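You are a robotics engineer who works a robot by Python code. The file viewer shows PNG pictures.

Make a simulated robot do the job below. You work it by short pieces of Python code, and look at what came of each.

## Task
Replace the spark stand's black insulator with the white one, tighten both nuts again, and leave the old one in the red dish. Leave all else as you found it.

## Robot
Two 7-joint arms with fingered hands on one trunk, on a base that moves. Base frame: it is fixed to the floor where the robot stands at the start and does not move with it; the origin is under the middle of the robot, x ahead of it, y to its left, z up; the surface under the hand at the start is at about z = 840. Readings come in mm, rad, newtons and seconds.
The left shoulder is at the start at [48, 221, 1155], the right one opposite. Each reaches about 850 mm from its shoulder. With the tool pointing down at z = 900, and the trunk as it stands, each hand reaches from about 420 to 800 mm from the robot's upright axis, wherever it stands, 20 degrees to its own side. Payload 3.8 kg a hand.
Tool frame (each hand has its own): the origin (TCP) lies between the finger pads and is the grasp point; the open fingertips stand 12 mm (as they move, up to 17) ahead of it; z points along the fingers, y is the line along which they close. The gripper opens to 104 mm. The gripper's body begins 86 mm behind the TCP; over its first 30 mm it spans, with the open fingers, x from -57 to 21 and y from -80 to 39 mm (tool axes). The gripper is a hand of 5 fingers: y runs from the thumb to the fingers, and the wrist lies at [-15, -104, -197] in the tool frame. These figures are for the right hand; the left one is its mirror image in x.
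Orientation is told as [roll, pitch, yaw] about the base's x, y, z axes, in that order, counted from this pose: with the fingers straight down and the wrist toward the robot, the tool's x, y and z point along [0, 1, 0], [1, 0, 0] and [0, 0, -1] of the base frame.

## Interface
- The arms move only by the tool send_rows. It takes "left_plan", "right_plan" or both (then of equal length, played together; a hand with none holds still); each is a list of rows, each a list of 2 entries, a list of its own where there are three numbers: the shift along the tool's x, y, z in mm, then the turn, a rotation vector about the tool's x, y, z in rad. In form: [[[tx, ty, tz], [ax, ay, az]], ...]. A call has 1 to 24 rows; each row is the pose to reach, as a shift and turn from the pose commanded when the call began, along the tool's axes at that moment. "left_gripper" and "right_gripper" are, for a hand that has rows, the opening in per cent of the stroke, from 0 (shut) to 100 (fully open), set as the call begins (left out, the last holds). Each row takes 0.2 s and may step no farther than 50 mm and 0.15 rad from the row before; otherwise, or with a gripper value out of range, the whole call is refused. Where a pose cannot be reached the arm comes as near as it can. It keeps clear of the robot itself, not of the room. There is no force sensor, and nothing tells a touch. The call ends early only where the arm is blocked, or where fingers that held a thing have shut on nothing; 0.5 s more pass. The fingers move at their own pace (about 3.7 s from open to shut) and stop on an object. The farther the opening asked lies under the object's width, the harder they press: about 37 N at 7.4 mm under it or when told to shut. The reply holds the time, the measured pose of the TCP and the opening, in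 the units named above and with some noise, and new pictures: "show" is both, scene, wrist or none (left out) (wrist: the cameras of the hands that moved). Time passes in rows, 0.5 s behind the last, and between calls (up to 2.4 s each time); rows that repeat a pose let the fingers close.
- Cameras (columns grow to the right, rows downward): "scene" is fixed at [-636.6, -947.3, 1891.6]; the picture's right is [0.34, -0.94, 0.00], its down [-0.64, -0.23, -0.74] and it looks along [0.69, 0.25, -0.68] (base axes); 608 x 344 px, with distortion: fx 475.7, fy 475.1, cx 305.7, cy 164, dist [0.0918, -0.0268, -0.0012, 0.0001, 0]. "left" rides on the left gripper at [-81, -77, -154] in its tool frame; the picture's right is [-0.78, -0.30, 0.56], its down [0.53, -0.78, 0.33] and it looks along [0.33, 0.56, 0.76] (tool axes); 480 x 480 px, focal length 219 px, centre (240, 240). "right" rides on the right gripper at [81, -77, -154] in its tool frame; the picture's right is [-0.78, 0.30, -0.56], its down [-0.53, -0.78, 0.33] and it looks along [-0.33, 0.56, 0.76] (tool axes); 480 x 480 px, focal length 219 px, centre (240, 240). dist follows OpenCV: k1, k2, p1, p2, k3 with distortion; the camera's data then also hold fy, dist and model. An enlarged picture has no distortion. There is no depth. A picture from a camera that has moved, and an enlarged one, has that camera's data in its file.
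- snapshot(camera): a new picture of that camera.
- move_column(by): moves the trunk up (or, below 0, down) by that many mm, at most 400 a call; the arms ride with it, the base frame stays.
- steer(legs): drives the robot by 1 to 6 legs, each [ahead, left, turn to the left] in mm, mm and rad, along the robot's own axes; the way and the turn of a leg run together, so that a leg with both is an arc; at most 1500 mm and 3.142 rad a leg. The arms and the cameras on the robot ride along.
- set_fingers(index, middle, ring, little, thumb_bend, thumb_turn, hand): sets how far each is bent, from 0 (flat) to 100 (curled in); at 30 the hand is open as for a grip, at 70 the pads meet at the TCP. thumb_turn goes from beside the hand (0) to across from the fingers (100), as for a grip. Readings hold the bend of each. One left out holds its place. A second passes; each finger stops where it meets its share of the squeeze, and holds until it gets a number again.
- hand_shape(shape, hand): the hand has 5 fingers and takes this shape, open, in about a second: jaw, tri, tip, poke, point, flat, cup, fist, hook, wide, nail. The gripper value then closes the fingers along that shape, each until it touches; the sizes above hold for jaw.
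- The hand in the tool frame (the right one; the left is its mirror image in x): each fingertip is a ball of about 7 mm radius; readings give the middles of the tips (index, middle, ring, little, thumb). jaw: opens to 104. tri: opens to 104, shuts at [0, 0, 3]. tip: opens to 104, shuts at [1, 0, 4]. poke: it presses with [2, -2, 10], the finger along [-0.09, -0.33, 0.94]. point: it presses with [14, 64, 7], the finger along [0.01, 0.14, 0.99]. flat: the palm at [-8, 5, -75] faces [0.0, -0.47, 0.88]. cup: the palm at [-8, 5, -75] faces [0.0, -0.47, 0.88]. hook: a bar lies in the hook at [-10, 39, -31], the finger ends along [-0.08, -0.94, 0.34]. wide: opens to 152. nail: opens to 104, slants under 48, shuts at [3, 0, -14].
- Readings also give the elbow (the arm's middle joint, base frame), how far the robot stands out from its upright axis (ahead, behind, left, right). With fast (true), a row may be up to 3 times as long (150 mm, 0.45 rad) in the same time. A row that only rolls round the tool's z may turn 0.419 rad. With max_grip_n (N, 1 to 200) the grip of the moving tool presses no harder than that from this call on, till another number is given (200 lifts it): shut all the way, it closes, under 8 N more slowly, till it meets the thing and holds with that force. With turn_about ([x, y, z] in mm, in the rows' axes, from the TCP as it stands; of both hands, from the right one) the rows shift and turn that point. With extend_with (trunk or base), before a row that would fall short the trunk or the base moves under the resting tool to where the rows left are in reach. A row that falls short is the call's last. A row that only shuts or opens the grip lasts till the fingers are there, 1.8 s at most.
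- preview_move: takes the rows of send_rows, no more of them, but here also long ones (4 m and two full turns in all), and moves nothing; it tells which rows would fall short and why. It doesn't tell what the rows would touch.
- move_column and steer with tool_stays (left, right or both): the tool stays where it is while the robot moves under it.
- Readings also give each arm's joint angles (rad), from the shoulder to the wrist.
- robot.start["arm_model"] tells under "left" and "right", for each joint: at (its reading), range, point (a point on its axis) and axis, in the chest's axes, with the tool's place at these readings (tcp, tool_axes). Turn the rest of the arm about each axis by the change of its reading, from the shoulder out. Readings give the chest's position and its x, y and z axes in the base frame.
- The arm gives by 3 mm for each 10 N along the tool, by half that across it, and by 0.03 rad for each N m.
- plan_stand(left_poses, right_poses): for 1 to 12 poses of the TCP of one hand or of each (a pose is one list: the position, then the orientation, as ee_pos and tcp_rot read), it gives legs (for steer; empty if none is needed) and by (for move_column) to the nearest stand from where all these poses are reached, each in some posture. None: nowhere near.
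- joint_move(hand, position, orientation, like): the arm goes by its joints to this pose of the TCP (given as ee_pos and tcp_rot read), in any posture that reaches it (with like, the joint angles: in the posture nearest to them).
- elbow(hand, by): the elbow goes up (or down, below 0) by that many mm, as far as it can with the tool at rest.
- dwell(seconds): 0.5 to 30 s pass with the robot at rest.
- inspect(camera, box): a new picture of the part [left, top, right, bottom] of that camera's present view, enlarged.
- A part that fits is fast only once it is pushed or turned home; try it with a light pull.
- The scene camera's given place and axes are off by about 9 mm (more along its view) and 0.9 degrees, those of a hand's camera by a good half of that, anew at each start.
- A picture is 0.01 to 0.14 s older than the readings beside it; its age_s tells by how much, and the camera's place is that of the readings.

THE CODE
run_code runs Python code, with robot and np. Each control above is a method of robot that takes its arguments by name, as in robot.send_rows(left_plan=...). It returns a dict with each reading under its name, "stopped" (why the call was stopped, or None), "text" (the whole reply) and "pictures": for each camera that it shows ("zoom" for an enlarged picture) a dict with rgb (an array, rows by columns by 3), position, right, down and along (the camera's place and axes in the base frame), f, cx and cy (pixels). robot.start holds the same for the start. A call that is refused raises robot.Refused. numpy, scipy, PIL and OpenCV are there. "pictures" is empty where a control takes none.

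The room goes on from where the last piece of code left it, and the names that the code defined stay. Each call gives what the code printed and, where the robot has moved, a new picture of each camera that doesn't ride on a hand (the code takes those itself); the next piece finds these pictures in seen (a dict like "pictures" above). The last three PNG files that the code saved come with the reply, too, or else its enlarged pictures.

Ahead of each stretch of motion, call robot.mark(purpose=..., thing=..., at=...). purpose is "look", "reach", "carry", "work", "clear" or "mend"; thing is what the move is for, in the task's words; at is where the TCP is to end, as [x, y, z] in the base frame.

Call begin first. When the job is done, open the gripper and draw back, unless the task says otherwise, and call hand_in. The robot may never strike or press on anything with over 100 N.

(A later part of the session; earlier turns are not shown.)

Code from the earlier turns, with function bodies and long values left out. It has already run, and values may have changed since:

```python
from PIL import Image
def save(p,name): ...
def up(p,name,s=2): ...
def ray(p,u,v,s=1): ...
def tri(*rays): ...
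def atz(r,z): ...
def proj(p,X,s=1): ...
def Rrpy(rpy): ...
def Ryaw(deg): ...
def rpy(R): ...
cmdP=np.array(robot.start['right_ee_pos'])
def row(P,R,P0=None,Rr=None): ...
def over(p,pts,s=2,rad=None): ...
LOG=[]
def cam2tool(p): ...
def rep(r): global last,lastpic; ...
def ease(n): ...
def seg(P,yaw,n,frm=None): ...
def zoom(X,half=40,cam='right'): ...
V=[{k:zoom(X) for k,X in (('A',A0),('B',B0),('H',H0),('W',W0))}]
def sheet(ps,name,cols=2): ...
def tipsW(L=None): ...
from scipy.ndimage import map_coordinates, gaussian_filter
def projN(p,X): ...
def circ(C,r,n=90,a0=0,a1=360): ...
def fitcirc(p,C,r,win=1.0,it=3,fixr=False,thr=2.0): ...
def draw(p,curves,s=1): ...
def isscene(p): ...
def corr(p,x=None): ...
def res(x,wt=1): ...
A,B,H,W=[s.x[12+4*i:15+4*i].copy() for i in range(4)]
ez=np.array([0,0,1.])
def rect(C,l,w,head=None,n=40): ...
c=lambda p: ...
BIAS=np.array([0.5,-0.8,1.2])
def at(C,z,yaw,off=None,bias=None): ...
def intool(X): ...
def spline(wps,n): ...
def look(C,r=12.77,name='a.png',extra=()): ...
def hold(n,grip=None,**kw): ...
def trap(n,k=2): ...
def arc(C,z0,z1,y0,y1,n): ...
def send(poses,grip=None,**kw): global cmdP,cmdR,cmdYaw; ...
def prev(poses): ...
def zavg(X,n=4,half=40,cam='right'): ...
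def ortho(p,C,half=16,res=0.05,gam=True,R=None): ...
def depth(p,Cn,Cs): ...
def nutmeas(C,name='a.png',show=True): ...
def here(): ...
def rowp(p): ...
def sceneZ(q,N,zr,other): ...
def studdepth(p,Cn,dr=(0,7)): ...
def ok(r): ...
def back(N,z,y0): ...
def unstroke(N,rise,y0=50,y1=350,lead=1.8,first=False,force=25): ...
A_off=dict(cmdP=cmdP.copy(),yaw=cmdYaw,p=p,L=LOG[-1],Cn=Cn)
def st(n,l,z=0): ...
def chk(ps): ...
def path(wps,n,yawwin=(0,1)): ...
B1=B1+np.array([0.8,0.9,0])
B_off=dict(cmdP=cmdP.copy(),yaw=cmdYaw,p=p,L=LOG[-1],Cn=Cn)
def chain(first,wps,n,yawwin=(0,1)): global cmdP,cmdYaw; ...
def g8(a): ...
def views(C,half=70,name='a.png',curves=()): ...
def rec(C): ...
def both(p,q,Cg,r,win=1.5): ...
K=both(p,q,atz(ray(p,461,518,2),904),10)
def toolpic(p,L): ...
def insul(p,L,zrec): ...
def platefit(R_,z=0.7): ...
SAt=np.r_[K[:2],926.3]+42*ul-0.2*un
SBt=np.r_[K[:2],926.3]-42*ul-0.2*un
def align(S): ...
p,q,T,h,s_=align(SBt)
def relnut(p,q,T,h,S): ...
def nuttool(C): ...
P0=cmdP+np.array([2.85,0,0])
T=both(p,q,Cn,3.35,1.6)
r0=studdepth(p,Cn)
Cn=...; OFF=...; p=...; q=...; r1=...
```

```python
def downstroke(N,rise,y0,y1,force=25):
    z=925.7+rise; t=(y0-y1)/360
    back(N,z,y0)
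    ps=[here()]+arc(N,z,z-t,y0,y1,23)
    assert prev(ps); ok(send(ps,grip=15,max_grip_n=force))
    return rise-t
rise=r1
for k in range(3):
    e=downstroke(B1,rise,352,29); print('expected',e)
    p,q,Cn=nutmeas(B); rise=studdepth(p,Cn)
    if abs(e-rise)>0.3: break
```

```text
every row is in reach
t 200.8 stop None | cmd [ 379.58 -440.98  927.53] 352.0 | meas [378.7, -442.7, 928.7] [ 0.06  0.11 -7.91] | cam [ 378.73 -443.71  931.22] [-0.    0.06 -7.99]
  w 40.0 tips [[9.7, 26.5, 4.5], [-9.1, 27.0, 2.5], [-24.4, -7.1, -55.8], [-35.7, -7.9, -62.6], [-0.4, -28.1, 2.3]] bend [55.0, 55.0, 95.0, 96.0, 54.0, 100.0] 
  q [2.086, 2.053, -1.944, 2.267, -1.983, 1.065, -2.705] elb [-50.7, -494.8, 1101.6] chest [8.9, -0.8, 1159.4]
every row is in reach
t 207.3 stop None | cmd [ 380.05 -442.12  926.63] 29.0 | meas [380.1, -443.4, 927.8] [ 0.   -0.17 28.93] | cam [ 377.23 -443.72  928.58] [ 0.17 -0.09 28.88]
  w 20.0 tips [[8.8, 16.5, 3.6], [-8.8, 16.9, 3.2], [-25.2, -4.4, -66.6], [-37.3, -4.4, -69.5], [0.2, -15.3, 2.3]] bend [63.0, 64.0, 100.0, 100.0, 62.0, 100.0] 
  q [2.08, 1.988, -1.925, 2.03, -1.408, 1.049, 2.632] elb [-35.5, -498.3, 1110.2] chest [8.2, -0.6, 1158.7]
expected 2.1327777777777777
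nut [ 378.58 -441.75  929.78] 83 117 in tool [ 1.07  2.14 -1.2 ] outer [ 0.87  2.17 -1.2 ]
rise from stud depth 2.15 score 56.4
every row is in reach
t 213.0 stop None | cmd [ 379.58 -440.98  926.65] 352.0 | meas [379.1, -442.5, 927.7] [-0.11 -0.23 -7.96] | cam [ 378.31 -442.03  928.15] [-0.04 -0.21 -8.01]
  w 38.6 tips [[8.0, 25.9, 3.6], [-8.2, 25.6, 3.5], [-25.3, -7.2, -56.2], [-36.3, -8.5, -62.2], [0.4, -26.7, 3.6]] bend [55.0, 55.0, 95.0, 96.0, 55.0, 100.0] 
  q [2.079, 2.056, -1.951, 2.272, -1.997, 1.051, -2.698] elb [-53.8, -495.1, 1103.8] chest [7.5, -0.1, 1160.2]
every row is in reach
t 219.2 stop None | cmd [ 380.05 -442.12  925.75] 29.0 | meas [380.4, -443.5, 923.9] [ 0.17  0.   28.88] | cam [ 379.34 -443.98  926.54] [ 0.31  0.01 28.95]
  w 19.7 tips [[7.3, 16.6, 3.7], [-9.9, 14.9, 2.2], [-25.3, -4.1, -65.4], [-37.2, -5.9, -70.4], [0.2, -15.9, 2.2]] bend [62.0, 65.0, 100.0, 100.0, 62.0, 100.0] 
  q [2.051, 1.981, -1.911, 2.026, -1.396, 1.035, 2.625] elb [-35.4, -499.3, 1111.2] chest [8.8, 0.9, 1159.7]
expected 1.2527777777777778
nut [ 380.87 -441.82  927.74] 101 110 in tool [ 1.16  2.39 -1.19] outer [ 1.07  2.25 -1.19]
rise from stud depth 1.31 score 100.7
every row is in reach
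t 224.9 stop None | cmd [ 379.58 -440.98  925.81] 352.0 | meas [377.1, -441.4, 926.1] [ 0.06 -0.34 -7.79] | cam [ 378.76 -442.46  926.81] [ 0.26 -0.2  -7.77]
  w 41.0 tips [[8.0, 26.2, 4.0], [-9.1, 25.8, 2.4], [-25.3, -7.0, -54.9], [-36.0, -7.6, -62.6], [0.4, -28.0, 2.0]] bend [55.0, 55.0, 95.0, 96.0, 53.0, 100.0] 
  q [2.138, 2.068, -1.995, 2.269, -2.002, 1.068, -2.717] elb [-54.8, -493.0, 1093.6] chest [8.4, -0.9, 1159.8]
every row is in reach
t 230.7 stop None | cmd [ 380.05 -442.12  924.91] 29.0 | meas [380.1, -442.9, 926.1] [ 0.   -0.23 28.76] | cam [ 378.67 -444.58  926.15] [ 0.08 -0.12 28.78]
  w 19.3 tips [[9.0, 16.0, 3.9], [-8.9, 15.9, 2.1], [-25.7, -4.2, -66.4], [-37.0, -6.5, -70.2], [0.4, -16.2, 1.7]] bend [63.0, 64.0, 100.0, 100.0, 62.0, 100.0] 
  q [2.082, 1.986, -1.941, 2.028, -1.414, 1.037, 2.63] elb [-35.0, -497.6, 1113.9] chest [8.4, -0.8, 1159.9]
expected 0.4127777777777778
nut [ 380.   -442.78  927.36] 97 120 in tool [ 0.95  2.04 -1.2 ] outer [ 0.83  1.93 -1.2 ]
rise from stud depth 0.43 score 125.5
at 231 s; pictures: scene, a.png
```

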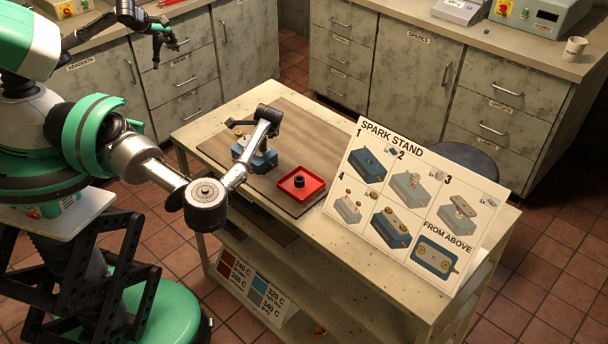

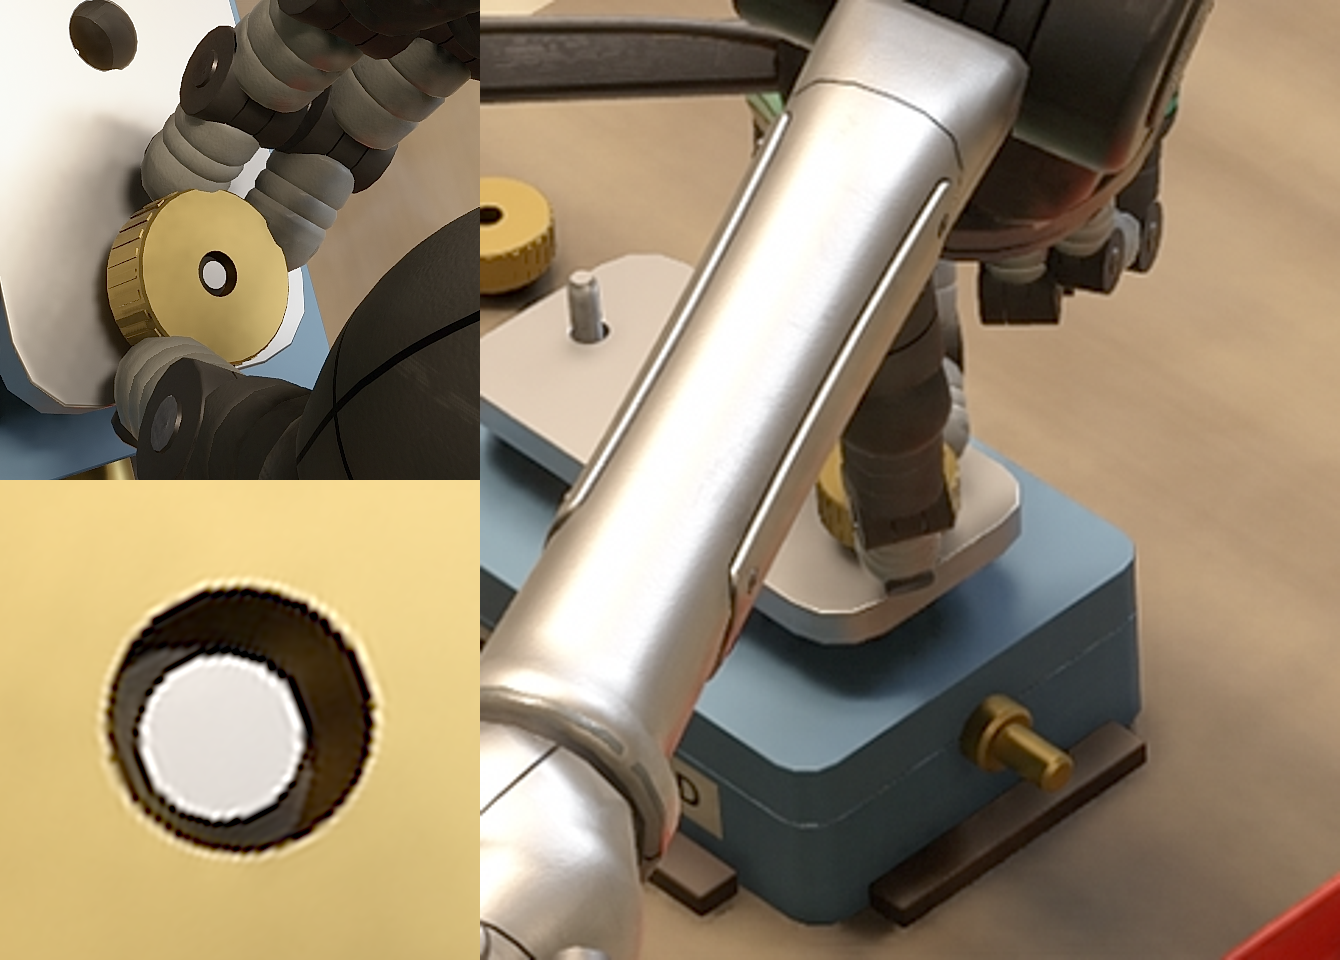

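```python
def fine(p,Cn):
    L=LOG[-1]; a,r,n=fitcirc(p,Cn,3.35,0.4,it=1); d0=studdepth(p,a,(0,2))+0.45
    s_,r2,n2=fitcirc(p,atz(ray(p,*proj(p,a-d0*ez)),a[2]),2.0,0.35,it=1); d=depth(p,a,s_)-0.446; print('fine rise',round(d,3),n,n2); return d
def knurl(p,Cn):
    """unrolled side of the nut, by angle in the tool frame"""
    L=LOG[-1]; an=np.radians(np.arange(-70,40,0.125)); zz_=np.arange(-1,11,0.05)
    X=Cn+(np.stack([np.outer(zz_*0+13,np.cos(an)),np.outer(zz_*0+13,np.sin(an)),np.outer(zz_,an*0+1)],2))@L['Rc'].T
    uv=projN(p,X.reshape(-1,3))-0.5
    v=np.stack([map_coordinates(p['rgb'][:,:,k].astype(float),[uv[:,1],uv[:,0]],order=3) for k in range(3)],1).reshape(len(zz_),len(an),3)
    return (255*np.clip(v/np.percentile(v,99),0,1)**0.8).astype(np.uint8)
fine(p,Cn)
back(B1,926.0,345)
ok(hold(1,grip=14,max_grip_n=30)); p,q,Cn=nutmeas(B); fine(p,Cn); KN_=[knurl(p,Cn)]
ps=arc(B1,926.0,925.6,345,185,16); assert prev(ps); ok(send(ps))
p,q,Cn=nutmeas(B); fine(p,Cn); KN_.append(knurl(p,Cn)); sheet(KN_,'b.png',1)
```

```text
rise from stud depth 0.43 score 125.4
fine rise 0.445 120 120
every row is in reach
t 236.4 stop None | cmd [ 379.58 -440.74  924.8 ] 345.0 | meas [378.6, -442.3, 925.8] [ -0.06  -0.17 -15.07] | cam [ 377.62 -443.27  925.48] [  0.08  -0.21 -15.06]
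  w 37.9 tips [[9.3, 26.1, 3.9], [-7.8, 25.8, 4.5], [-24.6, -6.5, -55.5], [-36.9, -8.2, -61.5], [0.2, -27.7, 3.0]] bend [55.0, 55.0, 95.0, 96.0, 56.0, 100.0] 
  q [2.117, 2.054, -1.99, 2.302, -2.098, 1.11, -2.531] elb [-47.9, -489.0, 1098.1] chest [8.7, -0.8, 1159.3]
t 237.5 stop None | cmd [ 379.58 -440.74  924.8 ] 345.0 | meas [377.9, -443.4, 923.1] [  0.29  -0.06 -15.18] | cam [ 378.2  -443.29  925.42] [  0.21  -0.08 -15.22]
  w 17.2 tips [[10.4, 16.4, 2.6], [-10.5, 13.8, 2.6], [-25.0, -6.7, -60.2], [-35.5, -7.7, -65.9], [0.3, -14.6, 2.5]] bend [62.0, 66.0, 98.0, 99.0, 63.0, 100.0] 
  q [2.115, 2.054, -1.991, 2.302, -2.1, 1.108, -2.527] elb [-51.6, -492.3, 1098.8] chest [8.3, -1.2, 1159.3]
nut [ 381.82 -442.71  926.63] 97 120 in tool [ 1.52  3.34 -1.2 ] outer [ 1.45  3.34 -1.2 ]
rise from stud depth 0.43 score 62.6
fine rise 0.443 120 120
every row is in reach
t 241.2 stop None | cmd [ 383.38 -440.28  924.4 ] 185.0 | meas [382.8, -439.2, 924.5] [  -0.23    0.17 -174.81] | cam [ 382.92 -440.85  924.65] [  -0.08    0.12 -174.75]
  w 18.5 tips [[8.6, 17.0, 3.6], [-8.5, 14.7, 3.3], [-24.7, -5.4, -65.3], [-37.0, -5.2, -71.2], [-0.1, -15.1, 3.2]] bend [62.0, 65.0, 100.0, 100.0, 63.0, 100.0] 
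  q [2.053, 1.225, -2.098, 1.58, -1.307, 2.0, 0.237] elb [171.1, -487.4, 1182.5] chest [8.2, 0.3, 1160.6]
nut [ 380.73 -443.1   925.84] 88 119 in tool [ 2.04  2.38 -1.2 ] outer [ 2.08  2.5  -1.2 ]
rise from stud depth -0.01 score 11.6
fine rise 0.034 119 120
at 241 s; pictures: scene, a.png, b.png
```

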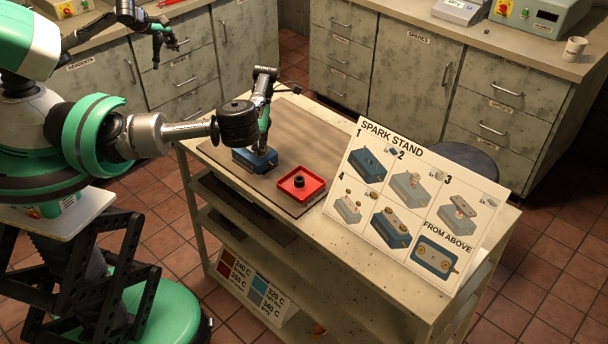

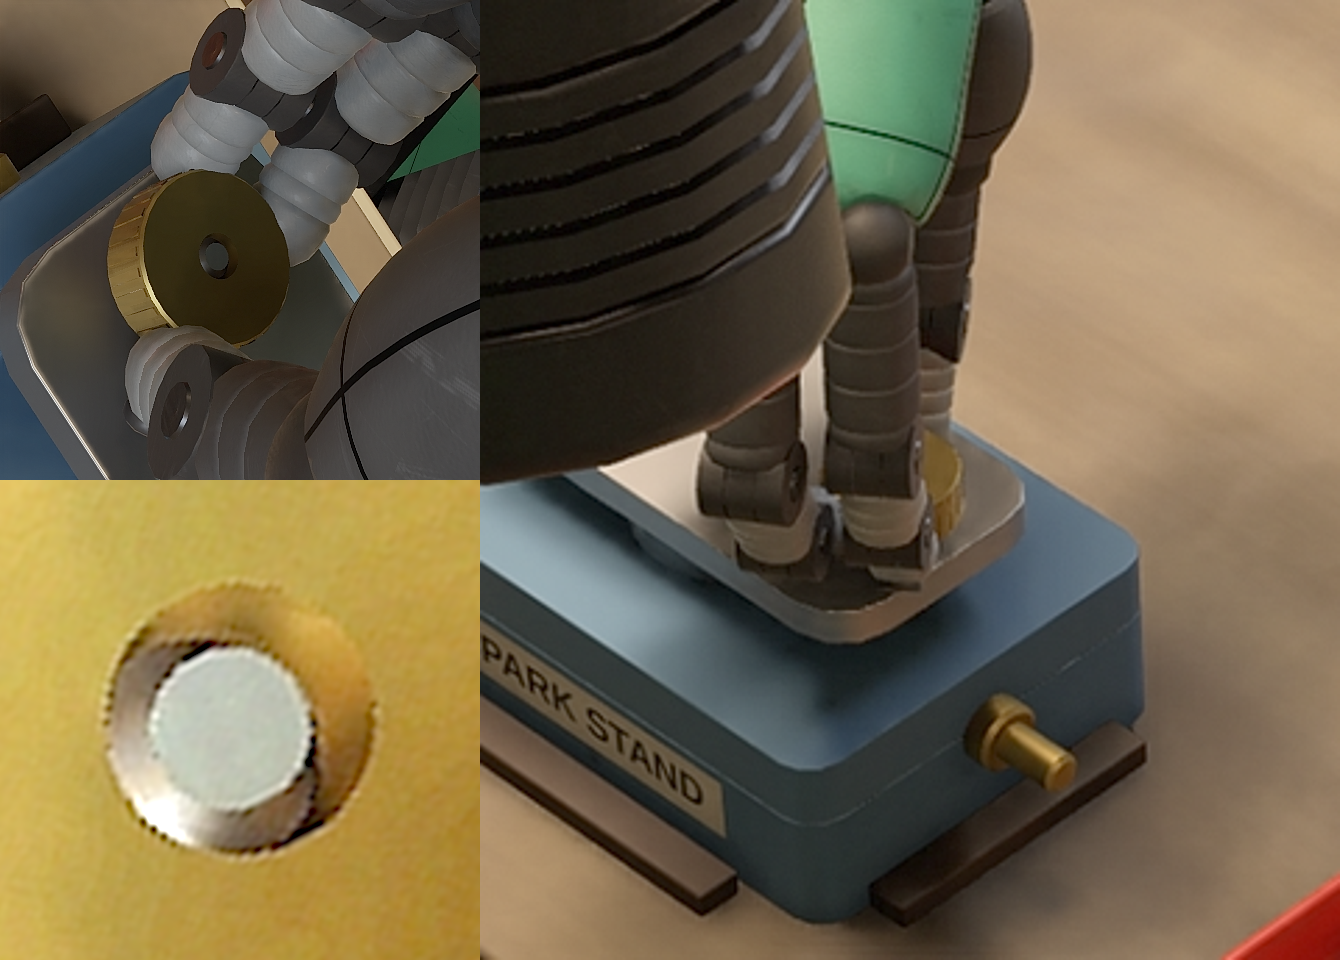

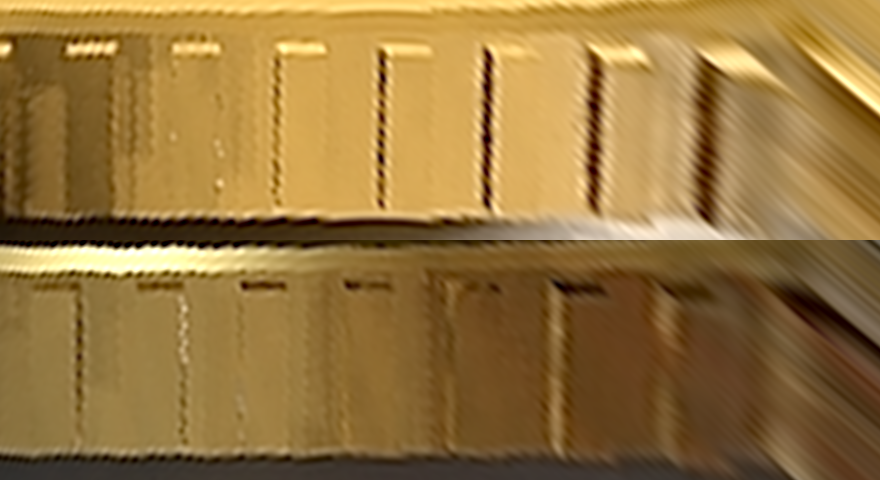

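```python
ok(send(arc(B1,925.6,925.6,185,174,3)))
p,q,Cn=nutmeas(B); fine(p,Cn); KN_.append(knurl(p,Cn)); sheet(KN_,'b.png',1)
```

```text
t 242.2 stop None | cmd [ 383.45 -440.65  924.4 ] 174.0 | meas [383.3, -439.3, 924.4] [ -0.4    0.23 173.95] | cam [ 383.21 -440.67  924.89] [ -0.43   0.16 173.89]
  w 18.5 tips [[8.3, 18.6, 3.5], [-8.5, 14.7, 3.3], [-24.7, -5.4, -65.3], [-37.0, -5.2, -71.2], [-0.3, -14.9, 2.4]] bend [62.0, 65.0, 100.0, 100.0, 63.0, 100.0] 
  q [2.032, 1.234, -2.077, 1.52, -1.216, 1.983, 0.379] elb [169.6, -489.0, 1181.0] chest [8.3, -0.1, 1160.6]
nut [ 380.52 -442.73  926.08] 97 120 in tool [ 2.33  2.45 -1.21] outer [ 2.27  2.45 -1.21]
rise from stud depth -0.05 score 13.1
fine rise -0.008 120 120
at 243 s; pictures: scene, a.png, b.png
```

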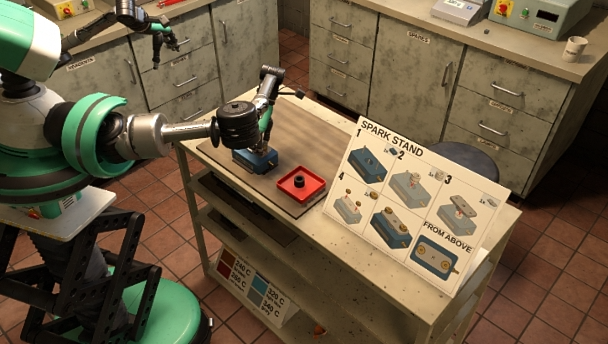

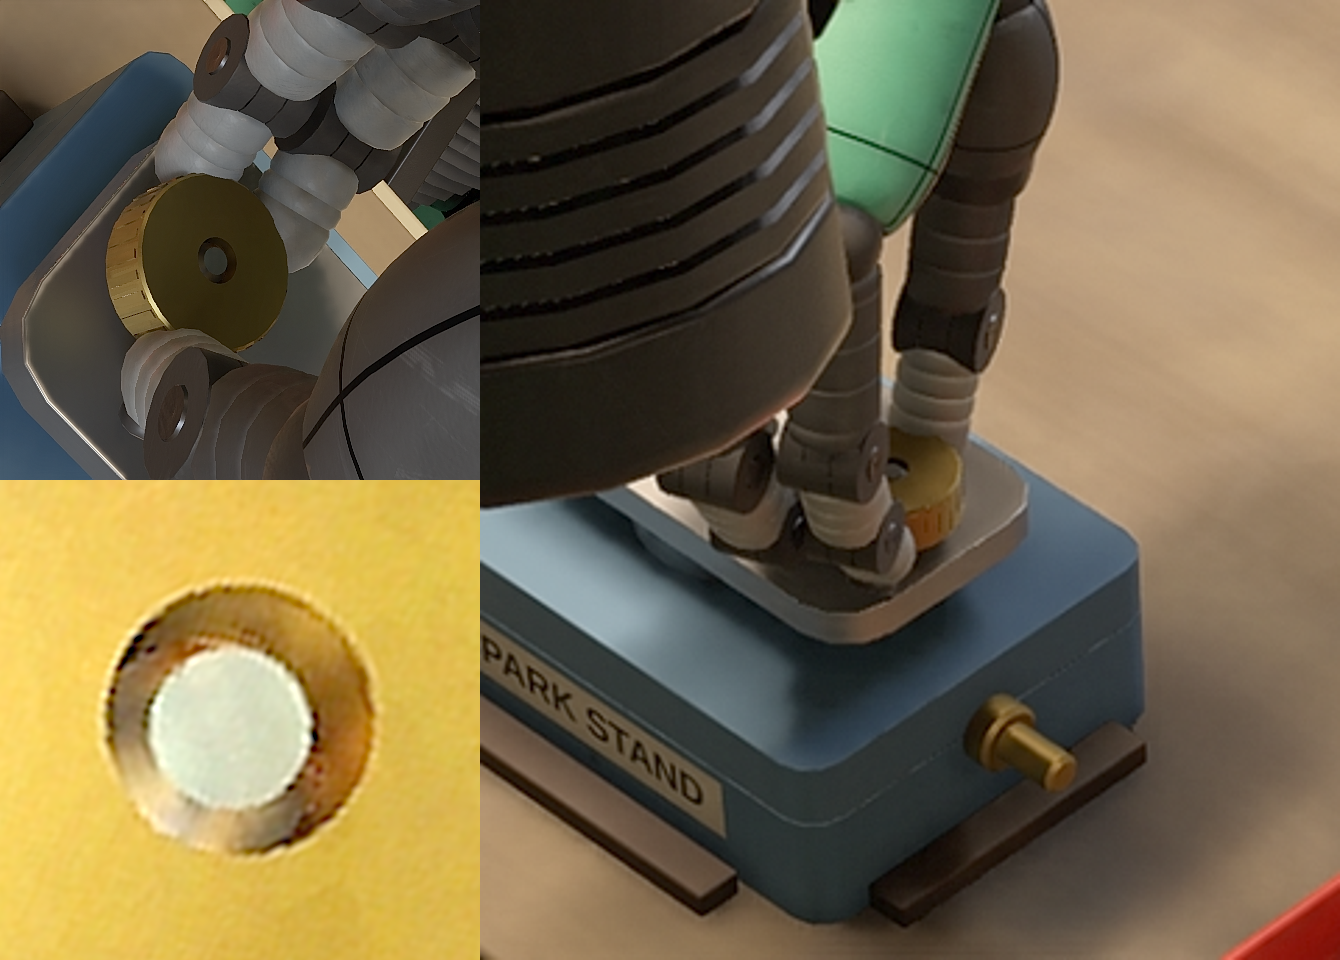

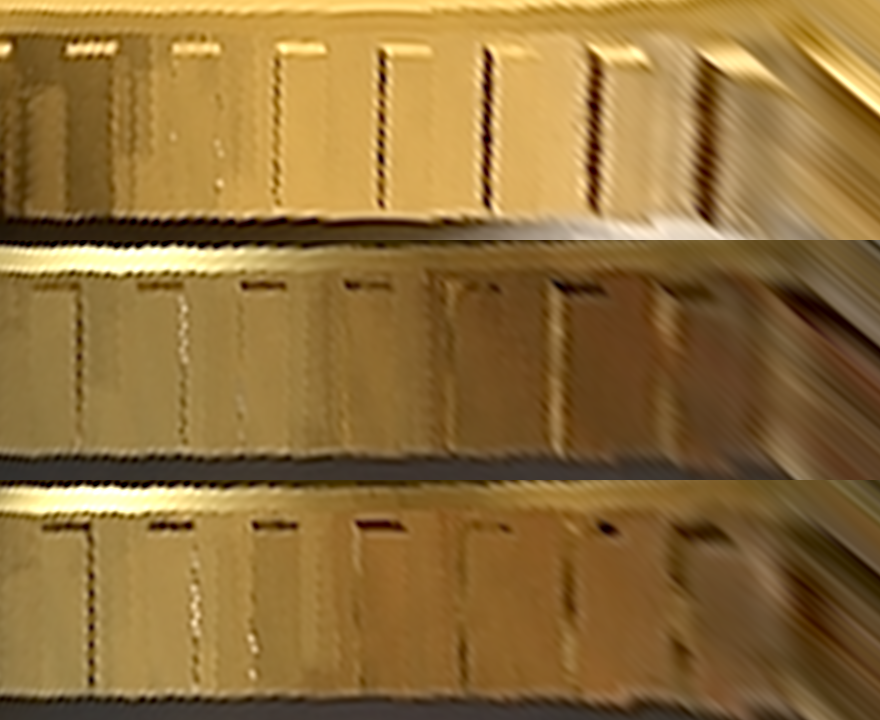

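```python
ok(send([here()]+arc(B1,925.6,925.6,174,155,4),grip=8,max_grip_n=40))
p,q,Cn=nutmeas(B); fine(p,Cn); KN_.append(knurl(p,Cn)); sheet(KN_,'b.png',1)
```

```text
t 244.0 stop None | cmd [ 383.41 -441.29  924.4 ] 155.0 | meas [383.8, -440.2, 925.2] [ -0.34  -0.06 155.21] | cam [ 384.08 -441.35  925.27] [ -0.35  -0.28 155.1 ]
  w 13.4 tips [[8.4, 17.8, 4.4], [-8.1, 13.8, 3.6], [-24.8, -3.6, -65.9], [-37.0, -5.2, -71.2], [-3.0, -13.5, 1.8]] bend [62.0, 65.0, 100.0, 100.0, 64.0, 100.0] 
  q [2.005, 1.264, -2.049, 1.443, -1.087, 1.934, 0.616] elb [159.6, -488.1, 1176.9] chest [8.5, 0.5, 1160.6]
nut [ 383.7  -441.77  926.47] 62 60 in tool [ 0.53  0.17 -1.2 ] outer [ 0.52  0.07 -1.2 ]
rise from stud depth 1.35 score -0.1
fine rise 1.233 64 54
at 244 s; pictures: scene, a.png, b.png
```

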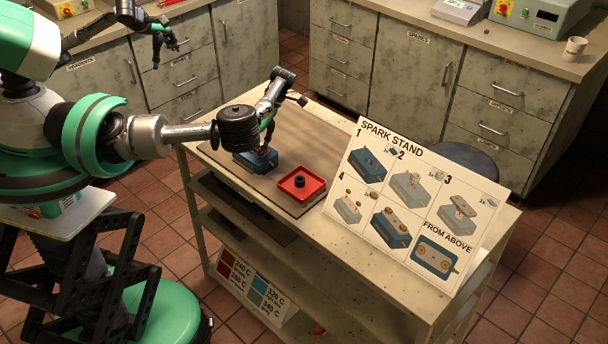

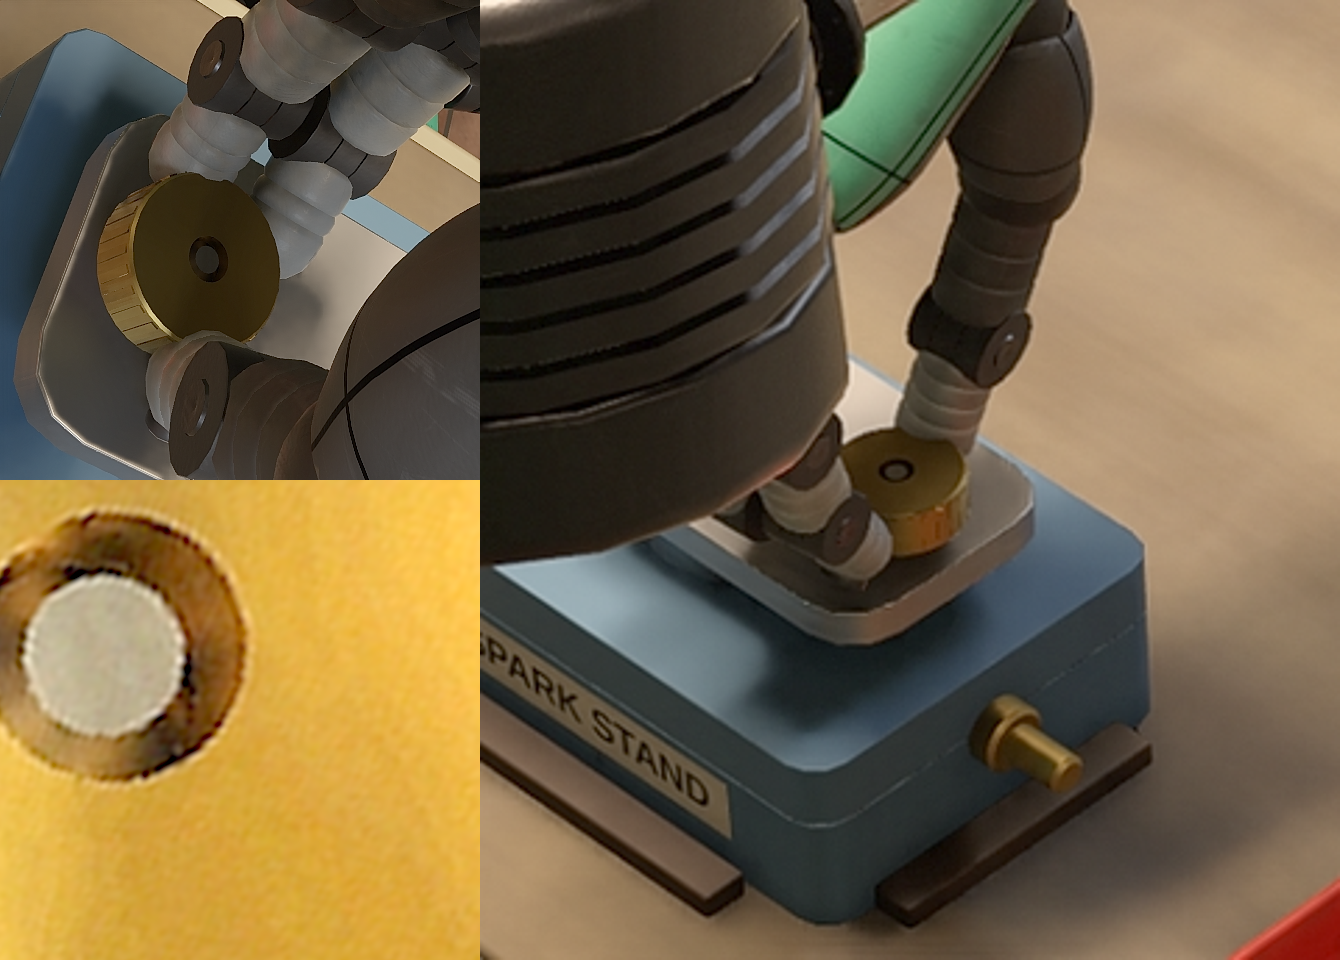

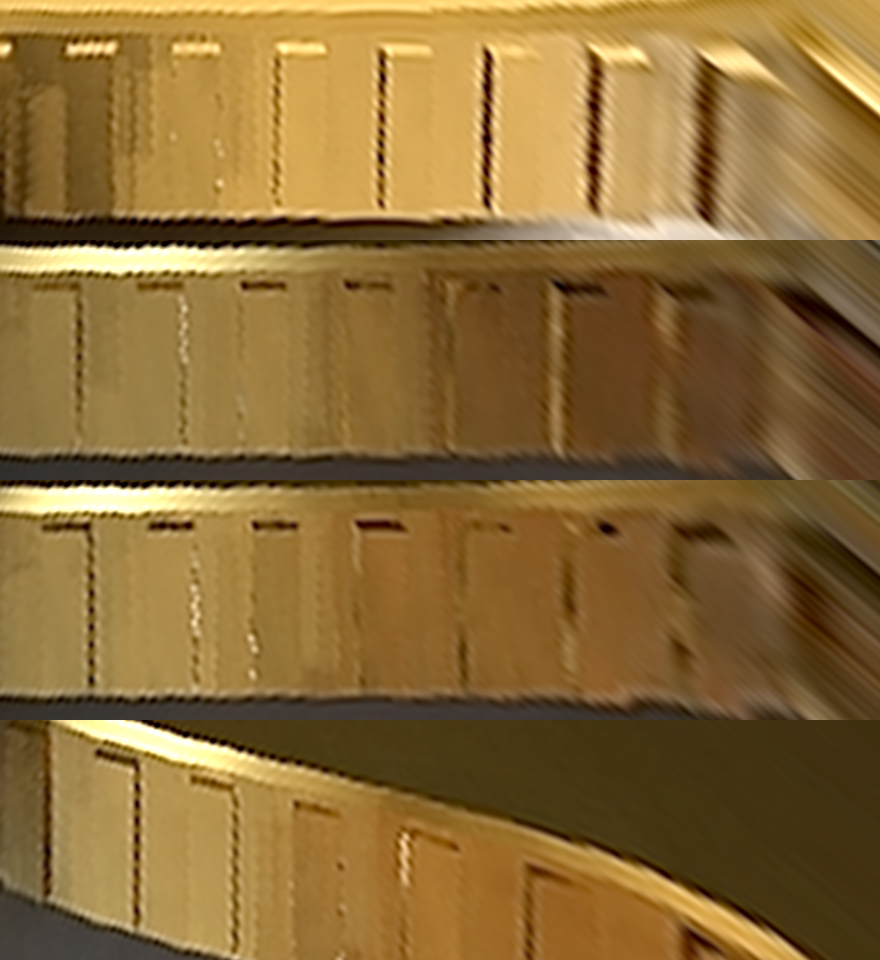

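```python
L=LOG[-1]; Cn,r,n=fitcirc(p,L['Pc']+L['Rc']@np.array([3.8,2.0,-1.2]),3.35,0.4,it=1,fixr=True); print(intool(Cn),n)
fine(p,Cn); KN_[-1]=knurl(p,Cn); sheet(KN_,'b.png',1)
```

```text
[ 3.72  1.98 -1.2 ] 119
rise from stud depth -0.05 score 9.8
fine rise -0.045 118 120
at 244 s; pictures: b.png
```

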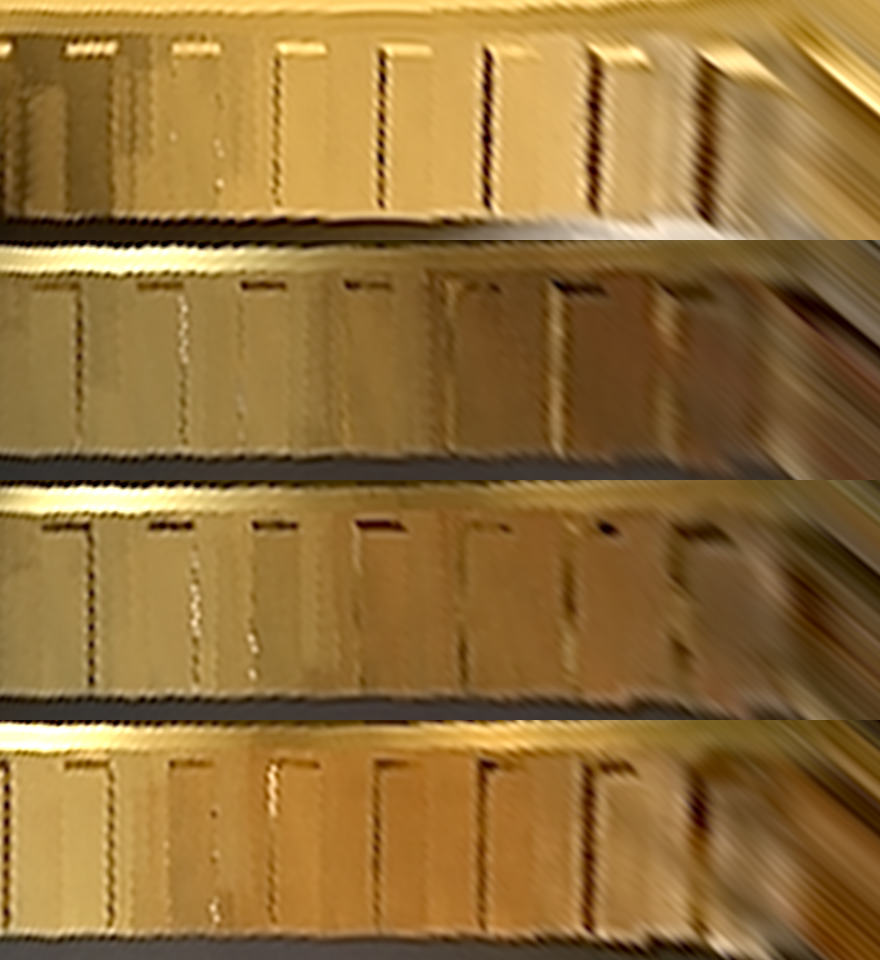

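```python
outs=[]
for k_ in KN_:
    pr_=np.log(k_[75:195].astype(float).mean((0,2))+5); g_=np.gradient(gaussian_filter(pr_,2.5))
    top=k_[30:70,:700]; bar=np.clip(128+g_[:700]*12000,0,255).astype(np.uint8); outs.append(np.vstack([top,np.repeat(np.repeat(bar[None,:,None],70,0),3,2)]))
Image.fromarray(np.vstack(outs)).resize((1400,880),Image.BICUBIC).save('a.png')
def polyphase(p,Cn,r,L,win=0.3,arcs=None):
    an=np.radians(np.arange(0,360,1.)); rr=r+np.linspace(-win,win,41)
    X=Cn+np.stack([np.outer(np.cos(an),rr),np.outer(np.sin(an),rr),np.zeros((360,41))],2)@L['Rc'].T
    uv=projN(p,X.reshape(-1,3))-0.5; im=gaussian_filter(p['rgb'].astype(float),(0.7,0.7,0))
    v=np.stack([map_coordinates(im[:,:,k],[uv[:,1],uv[:,0]],order=3) for k in range(3)],1).reshape(360,41,3)
    g=np.linalg.norm(np.gradient(v,axis=1),axis=2)**4; e=(g*rr).sum(1)/g.sum(1); e=e-gaussian_filter(e,14,mode='wrap'); e=np.clip(e,-0.08,0.08)
    Fq=np.fft.rfft(e)/180; o=np.argsort(-abs(Fq[10:60]))[:4]+10
    print([(int(k),round(abs(Fq[k]),3),round((-np.degrees(np.angle(Fq[k]))/k)%(360/k),1)) for k in o]); return Fq
pk=zavg(B,8); KP=[dict(p=pk,Cn=Cn,L=LOG[-1])]
polyphase(pk,Cn,3.35,LOG[-1]); polyphase(pk,Cn,12.6,LOG[-1],0.5)
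polyphase(B_off['p'],B_off['Cn'],3.35,B_off['L']); polyphase(A_off['p'],A_off['Cn'],3.35,A_off['L']); polyphase(A_off['p'],A_off['Cn'],12.6,A_off['L'],0.5)
```

```text
[(11, np.float64(0.012), np.float64(5.9)), (10, np.float64(0.008), np.float64(3.9)), (17, np.float64(0.008), np.float64(1.8)), (14, np.float64(0.008), np.float64(18.4))]
[(32, np.float64(0.018), np.float64(3.7)), (13, np.float64(0.014), np.float64(1.7)), (16, np.float64(0.013), np.float64(13.7)), (21, np.float64(0.013), np.float64(3.8))]
[(18, np.float64(0.007), np.float64(18.1)), (16, np.float64(0.007), np.float64(21.4)), (12, np.float64(0.006), np.float64(6.5)), (14, np.float64(0.006), np.float64(2.2))]
[(13, np.float64(0.008), np.float64(18.4)), (16, np.float64(0.008), np.float64(6.8)), (17, np.float64(0.007), np.float64(7.0)), (26, np.float64(0.006), np.float64(6.5))]
[(13, np.float64(0.019), np.float64(1.4)), (19, np.float64(0.018), np.float64(7.5)), (14, np.float64(0.017), np.float64(11.9)), (33, np.float64(0.014), np.float64(6.1))]
at 244 s; pictures: a.png
```

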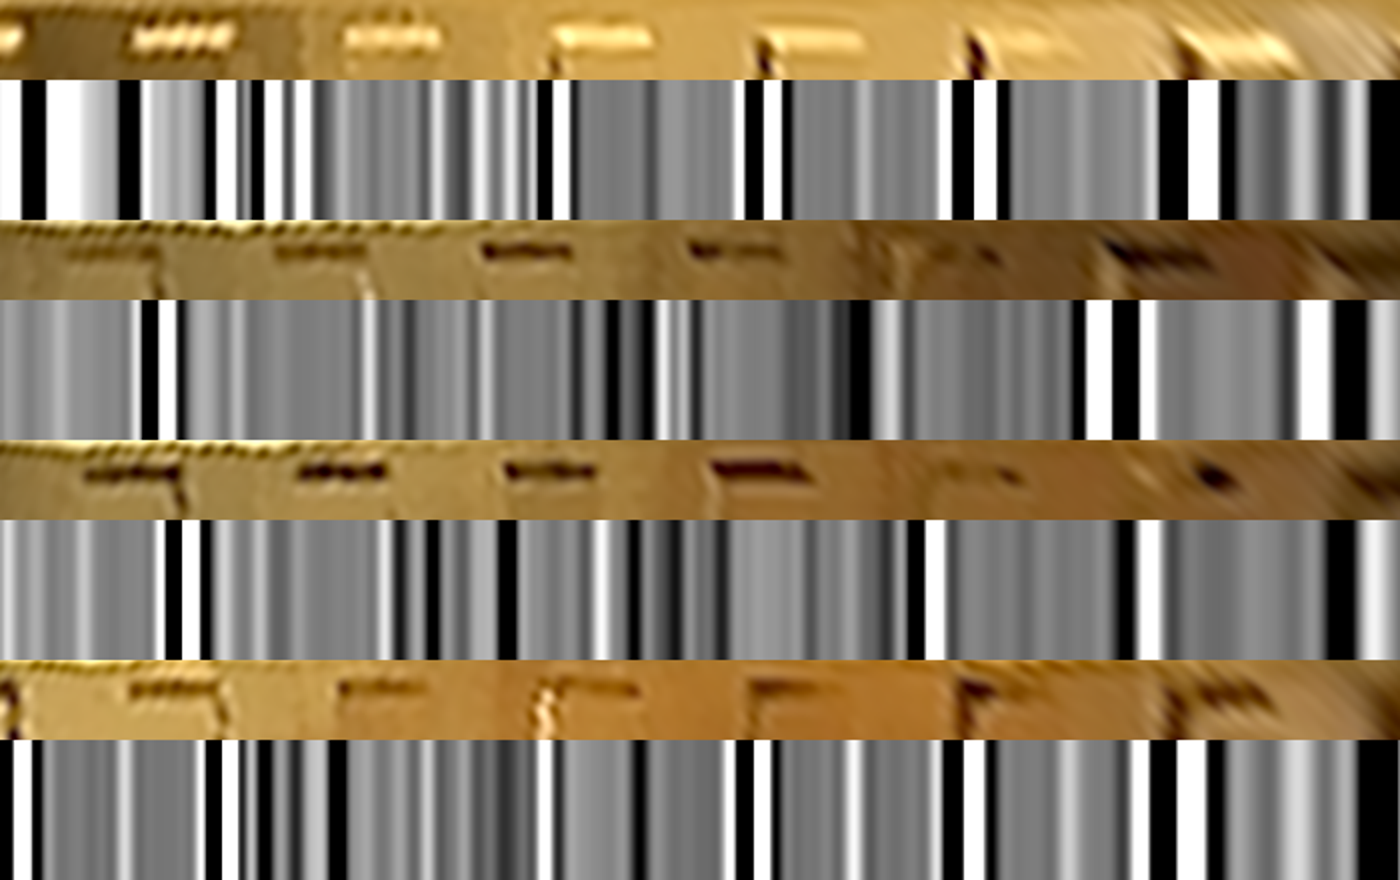

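```python
def findnut(p,zt=-1.2):
    L=LOG[-1]; best=None
    for dx in (-1.5,0,1.5,3,4.5):
        for dy in (-0.5,1,2.5,4):
            Cg=L['Pc']+L['Rc']@np.array([dx,dy,zt]); C_,r,n=fitcirc(p,Cg,12.77,1.2,fixr=True); C2,r,n2=fitcirc(p,C_,3.35,0.45,it=1,fixr=True)
            if best is None or n+n2>best[1]: best=(C2,n+n2)
    print('nut in tool',intool(best[0]),best[1]); return best[0]
def standpos(q):
    out=[]
    for X,r in ((SAt,2),(np.r_[K[:2],912.7],6.1)):
        a,_,n=fitcirc(q,X,r,1.5,fixr=True); out.append((a[:2]-X[:2],n))
    print('stand',out)
qprev=q
ok(send(arc(B1,925.6,925.6,155,149,2)))
p,q,_=nutmeas(B); Cn=findnut(p); fine(p,Cn); KN_.append(knurl(p,Cn)); sheet(KN_[-3:],'b.png',1)
```

```text
t 244.9 stop None | cmd [ 383.35 -441.48  924.4 ] 149.0 | meas [384.7, -439.8, 924.0] [ -0.34   0.11 148.97] | cam [ 385.2  -440.74  924.82] [ -0.23   0.01 148.88]
  w 14.2 tips [[7.7, 17.7, 3.8], [-9.8, 12.0, 3.6], [-24.8, -3.6, -65.9], [-37.0, -5.2, -71.2], [0.0, -14.5, 3.0]] bend [62.0, 67.0, 100.0, 100.0, 64.0, 100.0] 
  q [2.002, 1.285, -2.039, 1.44, -1.054, 1.906, 0.702] elb [157.5, -494.3, 1176.6] chest [9.4, 0.4, 1160.9]
nut [ 386.05 -439.91  926.02] 55 63 in tool [-1.15 -0.29 -1.2 ] outer [-1.18 -0.17 -1.2 ]
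nut in tool [ 4.45  2.34 -1.21] 210
rise from stud depth -0.09 score 9.2
fine rise -0.089 120 120
at 245 s; pictures: scene, a.png, b.png
```

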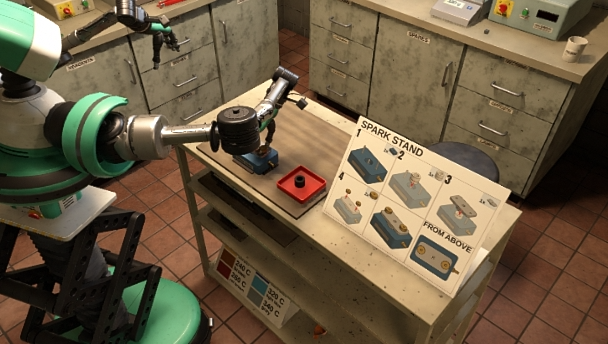

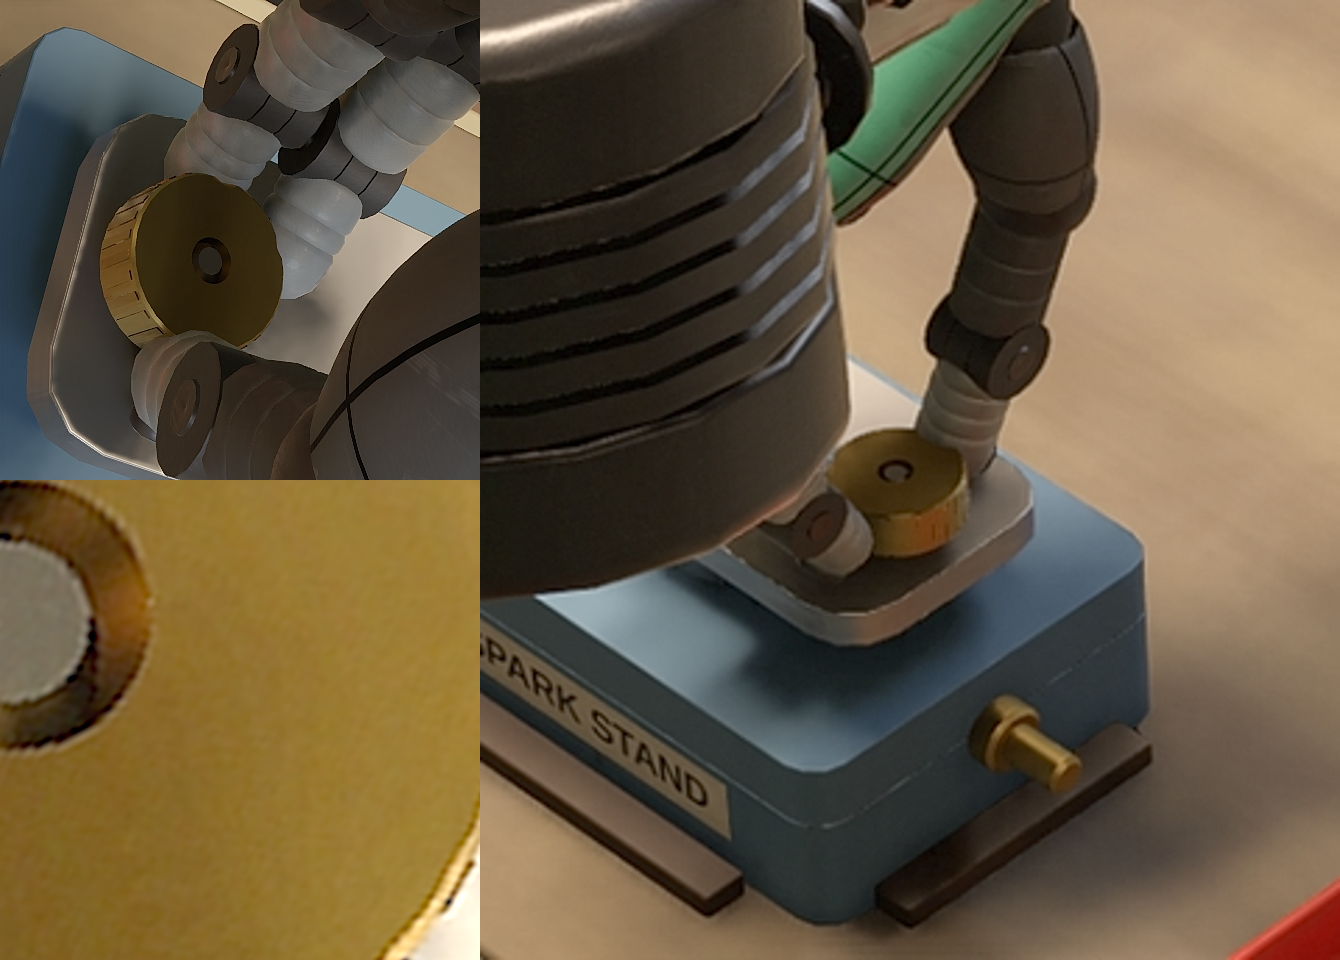

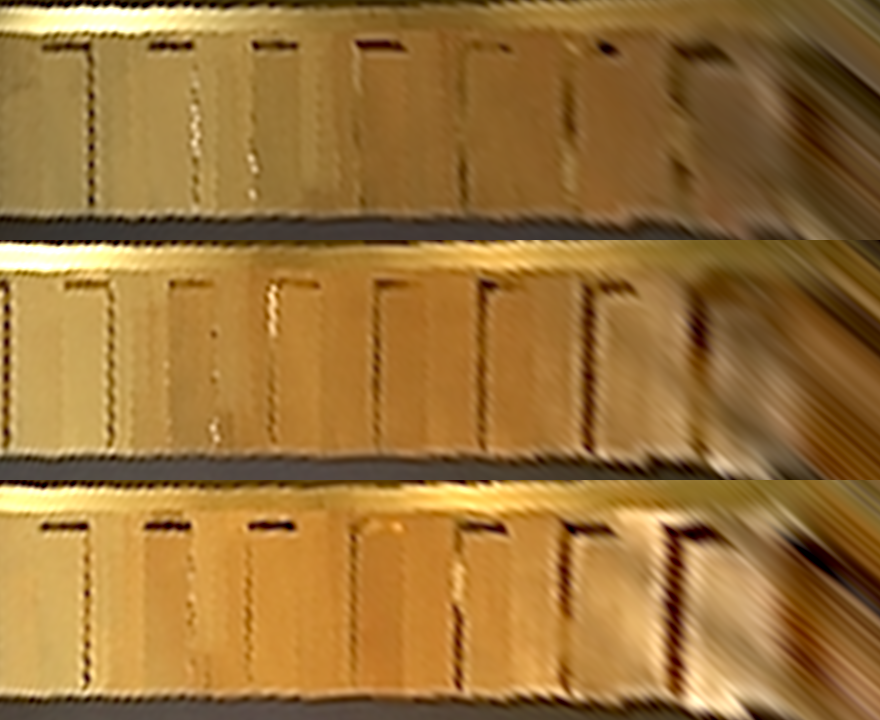

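```python
def fine(p,Cn):
    a,r,n=fitcirc(p,Cn,3.35,0.4,it=1); d0=studdepth(p,a,(-0.5,2))+0.45
    s_,r2,n2=fitcirc(p,atz(ray(p,*proj(p,a-d0*ez)),a[2]),2.0,0.35,it=1); d=depth(p,a,s_)-0.446
    v=a-p['position']; h=v[:2]/np.linalg.norm(v[:2]); e=(a-s_)[:2]
    print('fine rise',round(d,3),'across',round(h[0]*e[1]-h[1]*e[0],3),'r',round(r,3),round(r2,3),n,n2); return d
fine(KP[0]['p'],KP[0]['Cn']); fine(p,Cn); KP.append(dict(p=p,Cn=Cn,L=LOG[-1]))
for pp,X in ((c(V[1]['B']),B),(c(V[1]['A']),A),(c(V[2]['A']),A),(c(V[0]['A']),A),(c(V[0]['B']),B)): fine(pp,fitcirc(pp,X,3.35,0.5)[0])
ok(hold(1,grip=37))
p,q,_=nutmeas(B); p=zavg(B,8); Cn=findnut(p); fine(p,Cn); KN_.append(knurl(p,Cn)); sheet(KN_[-3:],'b.png',1)
```

```text
rise from stud depth -0.03 score 9.5
fine rise -0.042 across 0.004 r 3.363 2.005 117 120
rise from stud depth -0.11 score 9.2
fine rise -0.089 across 0.006 r 3.372 2.009 120 120
rise from stud depth 0.05 score 30.7
fine rise 0.039 across -0.008 r 3.344 2.004 116 120
rise from stud depth 0.01 score 94.3
fine rise -0.003 across 0.0 r 3.329 2.018 120 120
rise from stud depth -0.03 score 54.3
fine rise 0.001 across -0.007 r 3.349 2.015 120 120
rise from stud depth -0.03 score 116.9
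fine rise -0.026 across -0.002 r 3.301 2.058 120 120
rise from stud depth 0.01 score 71.3
fine rise -0.008 across 0.015 r 3.327 2.022 120 120
t 246.4 stop None | cmd [ 383.35 -441.48  924.4 ] 149.0 | meas [382.7, -443.8, 925.7] [ -0.23   0.11 148.91] | cam [ 382.38 -442.88  926.31] [ -0.19  -0.03 148.86]
  w 40.0 tips [[9.6, 27.7, 4.0], [-8.7, 26.7, 4.3], [-25.3, -7.5, -57.7], [-37.1, -7.6, -64.1], [0.0, -27.3, 3.5]] bend [54.0, 55.0, 96.0, 98.0, 55.0, 100.0] 
  q [2.004, 1.29, -2.039, 1.44, -1.058, 1.909, 0.702] elb [155.0, -491.2, 1174.3] chest [9.1, 0.8, 1159.4]
nut [ 380.46 -443.29  927.5 ] 90 119 in tool [ 1.34  1.43 -1.2 ] outer [ 1.23  1.22 -1.2 ]
nut in tool [ 1.34  1.43 -1.2 ] 209
rise from stud depth -0.11 score 10.2
fine rise -0.106 across 0.005 r 3.365 2.004 120 115
at 246 s; pictures: scene, a.png, b.png
```

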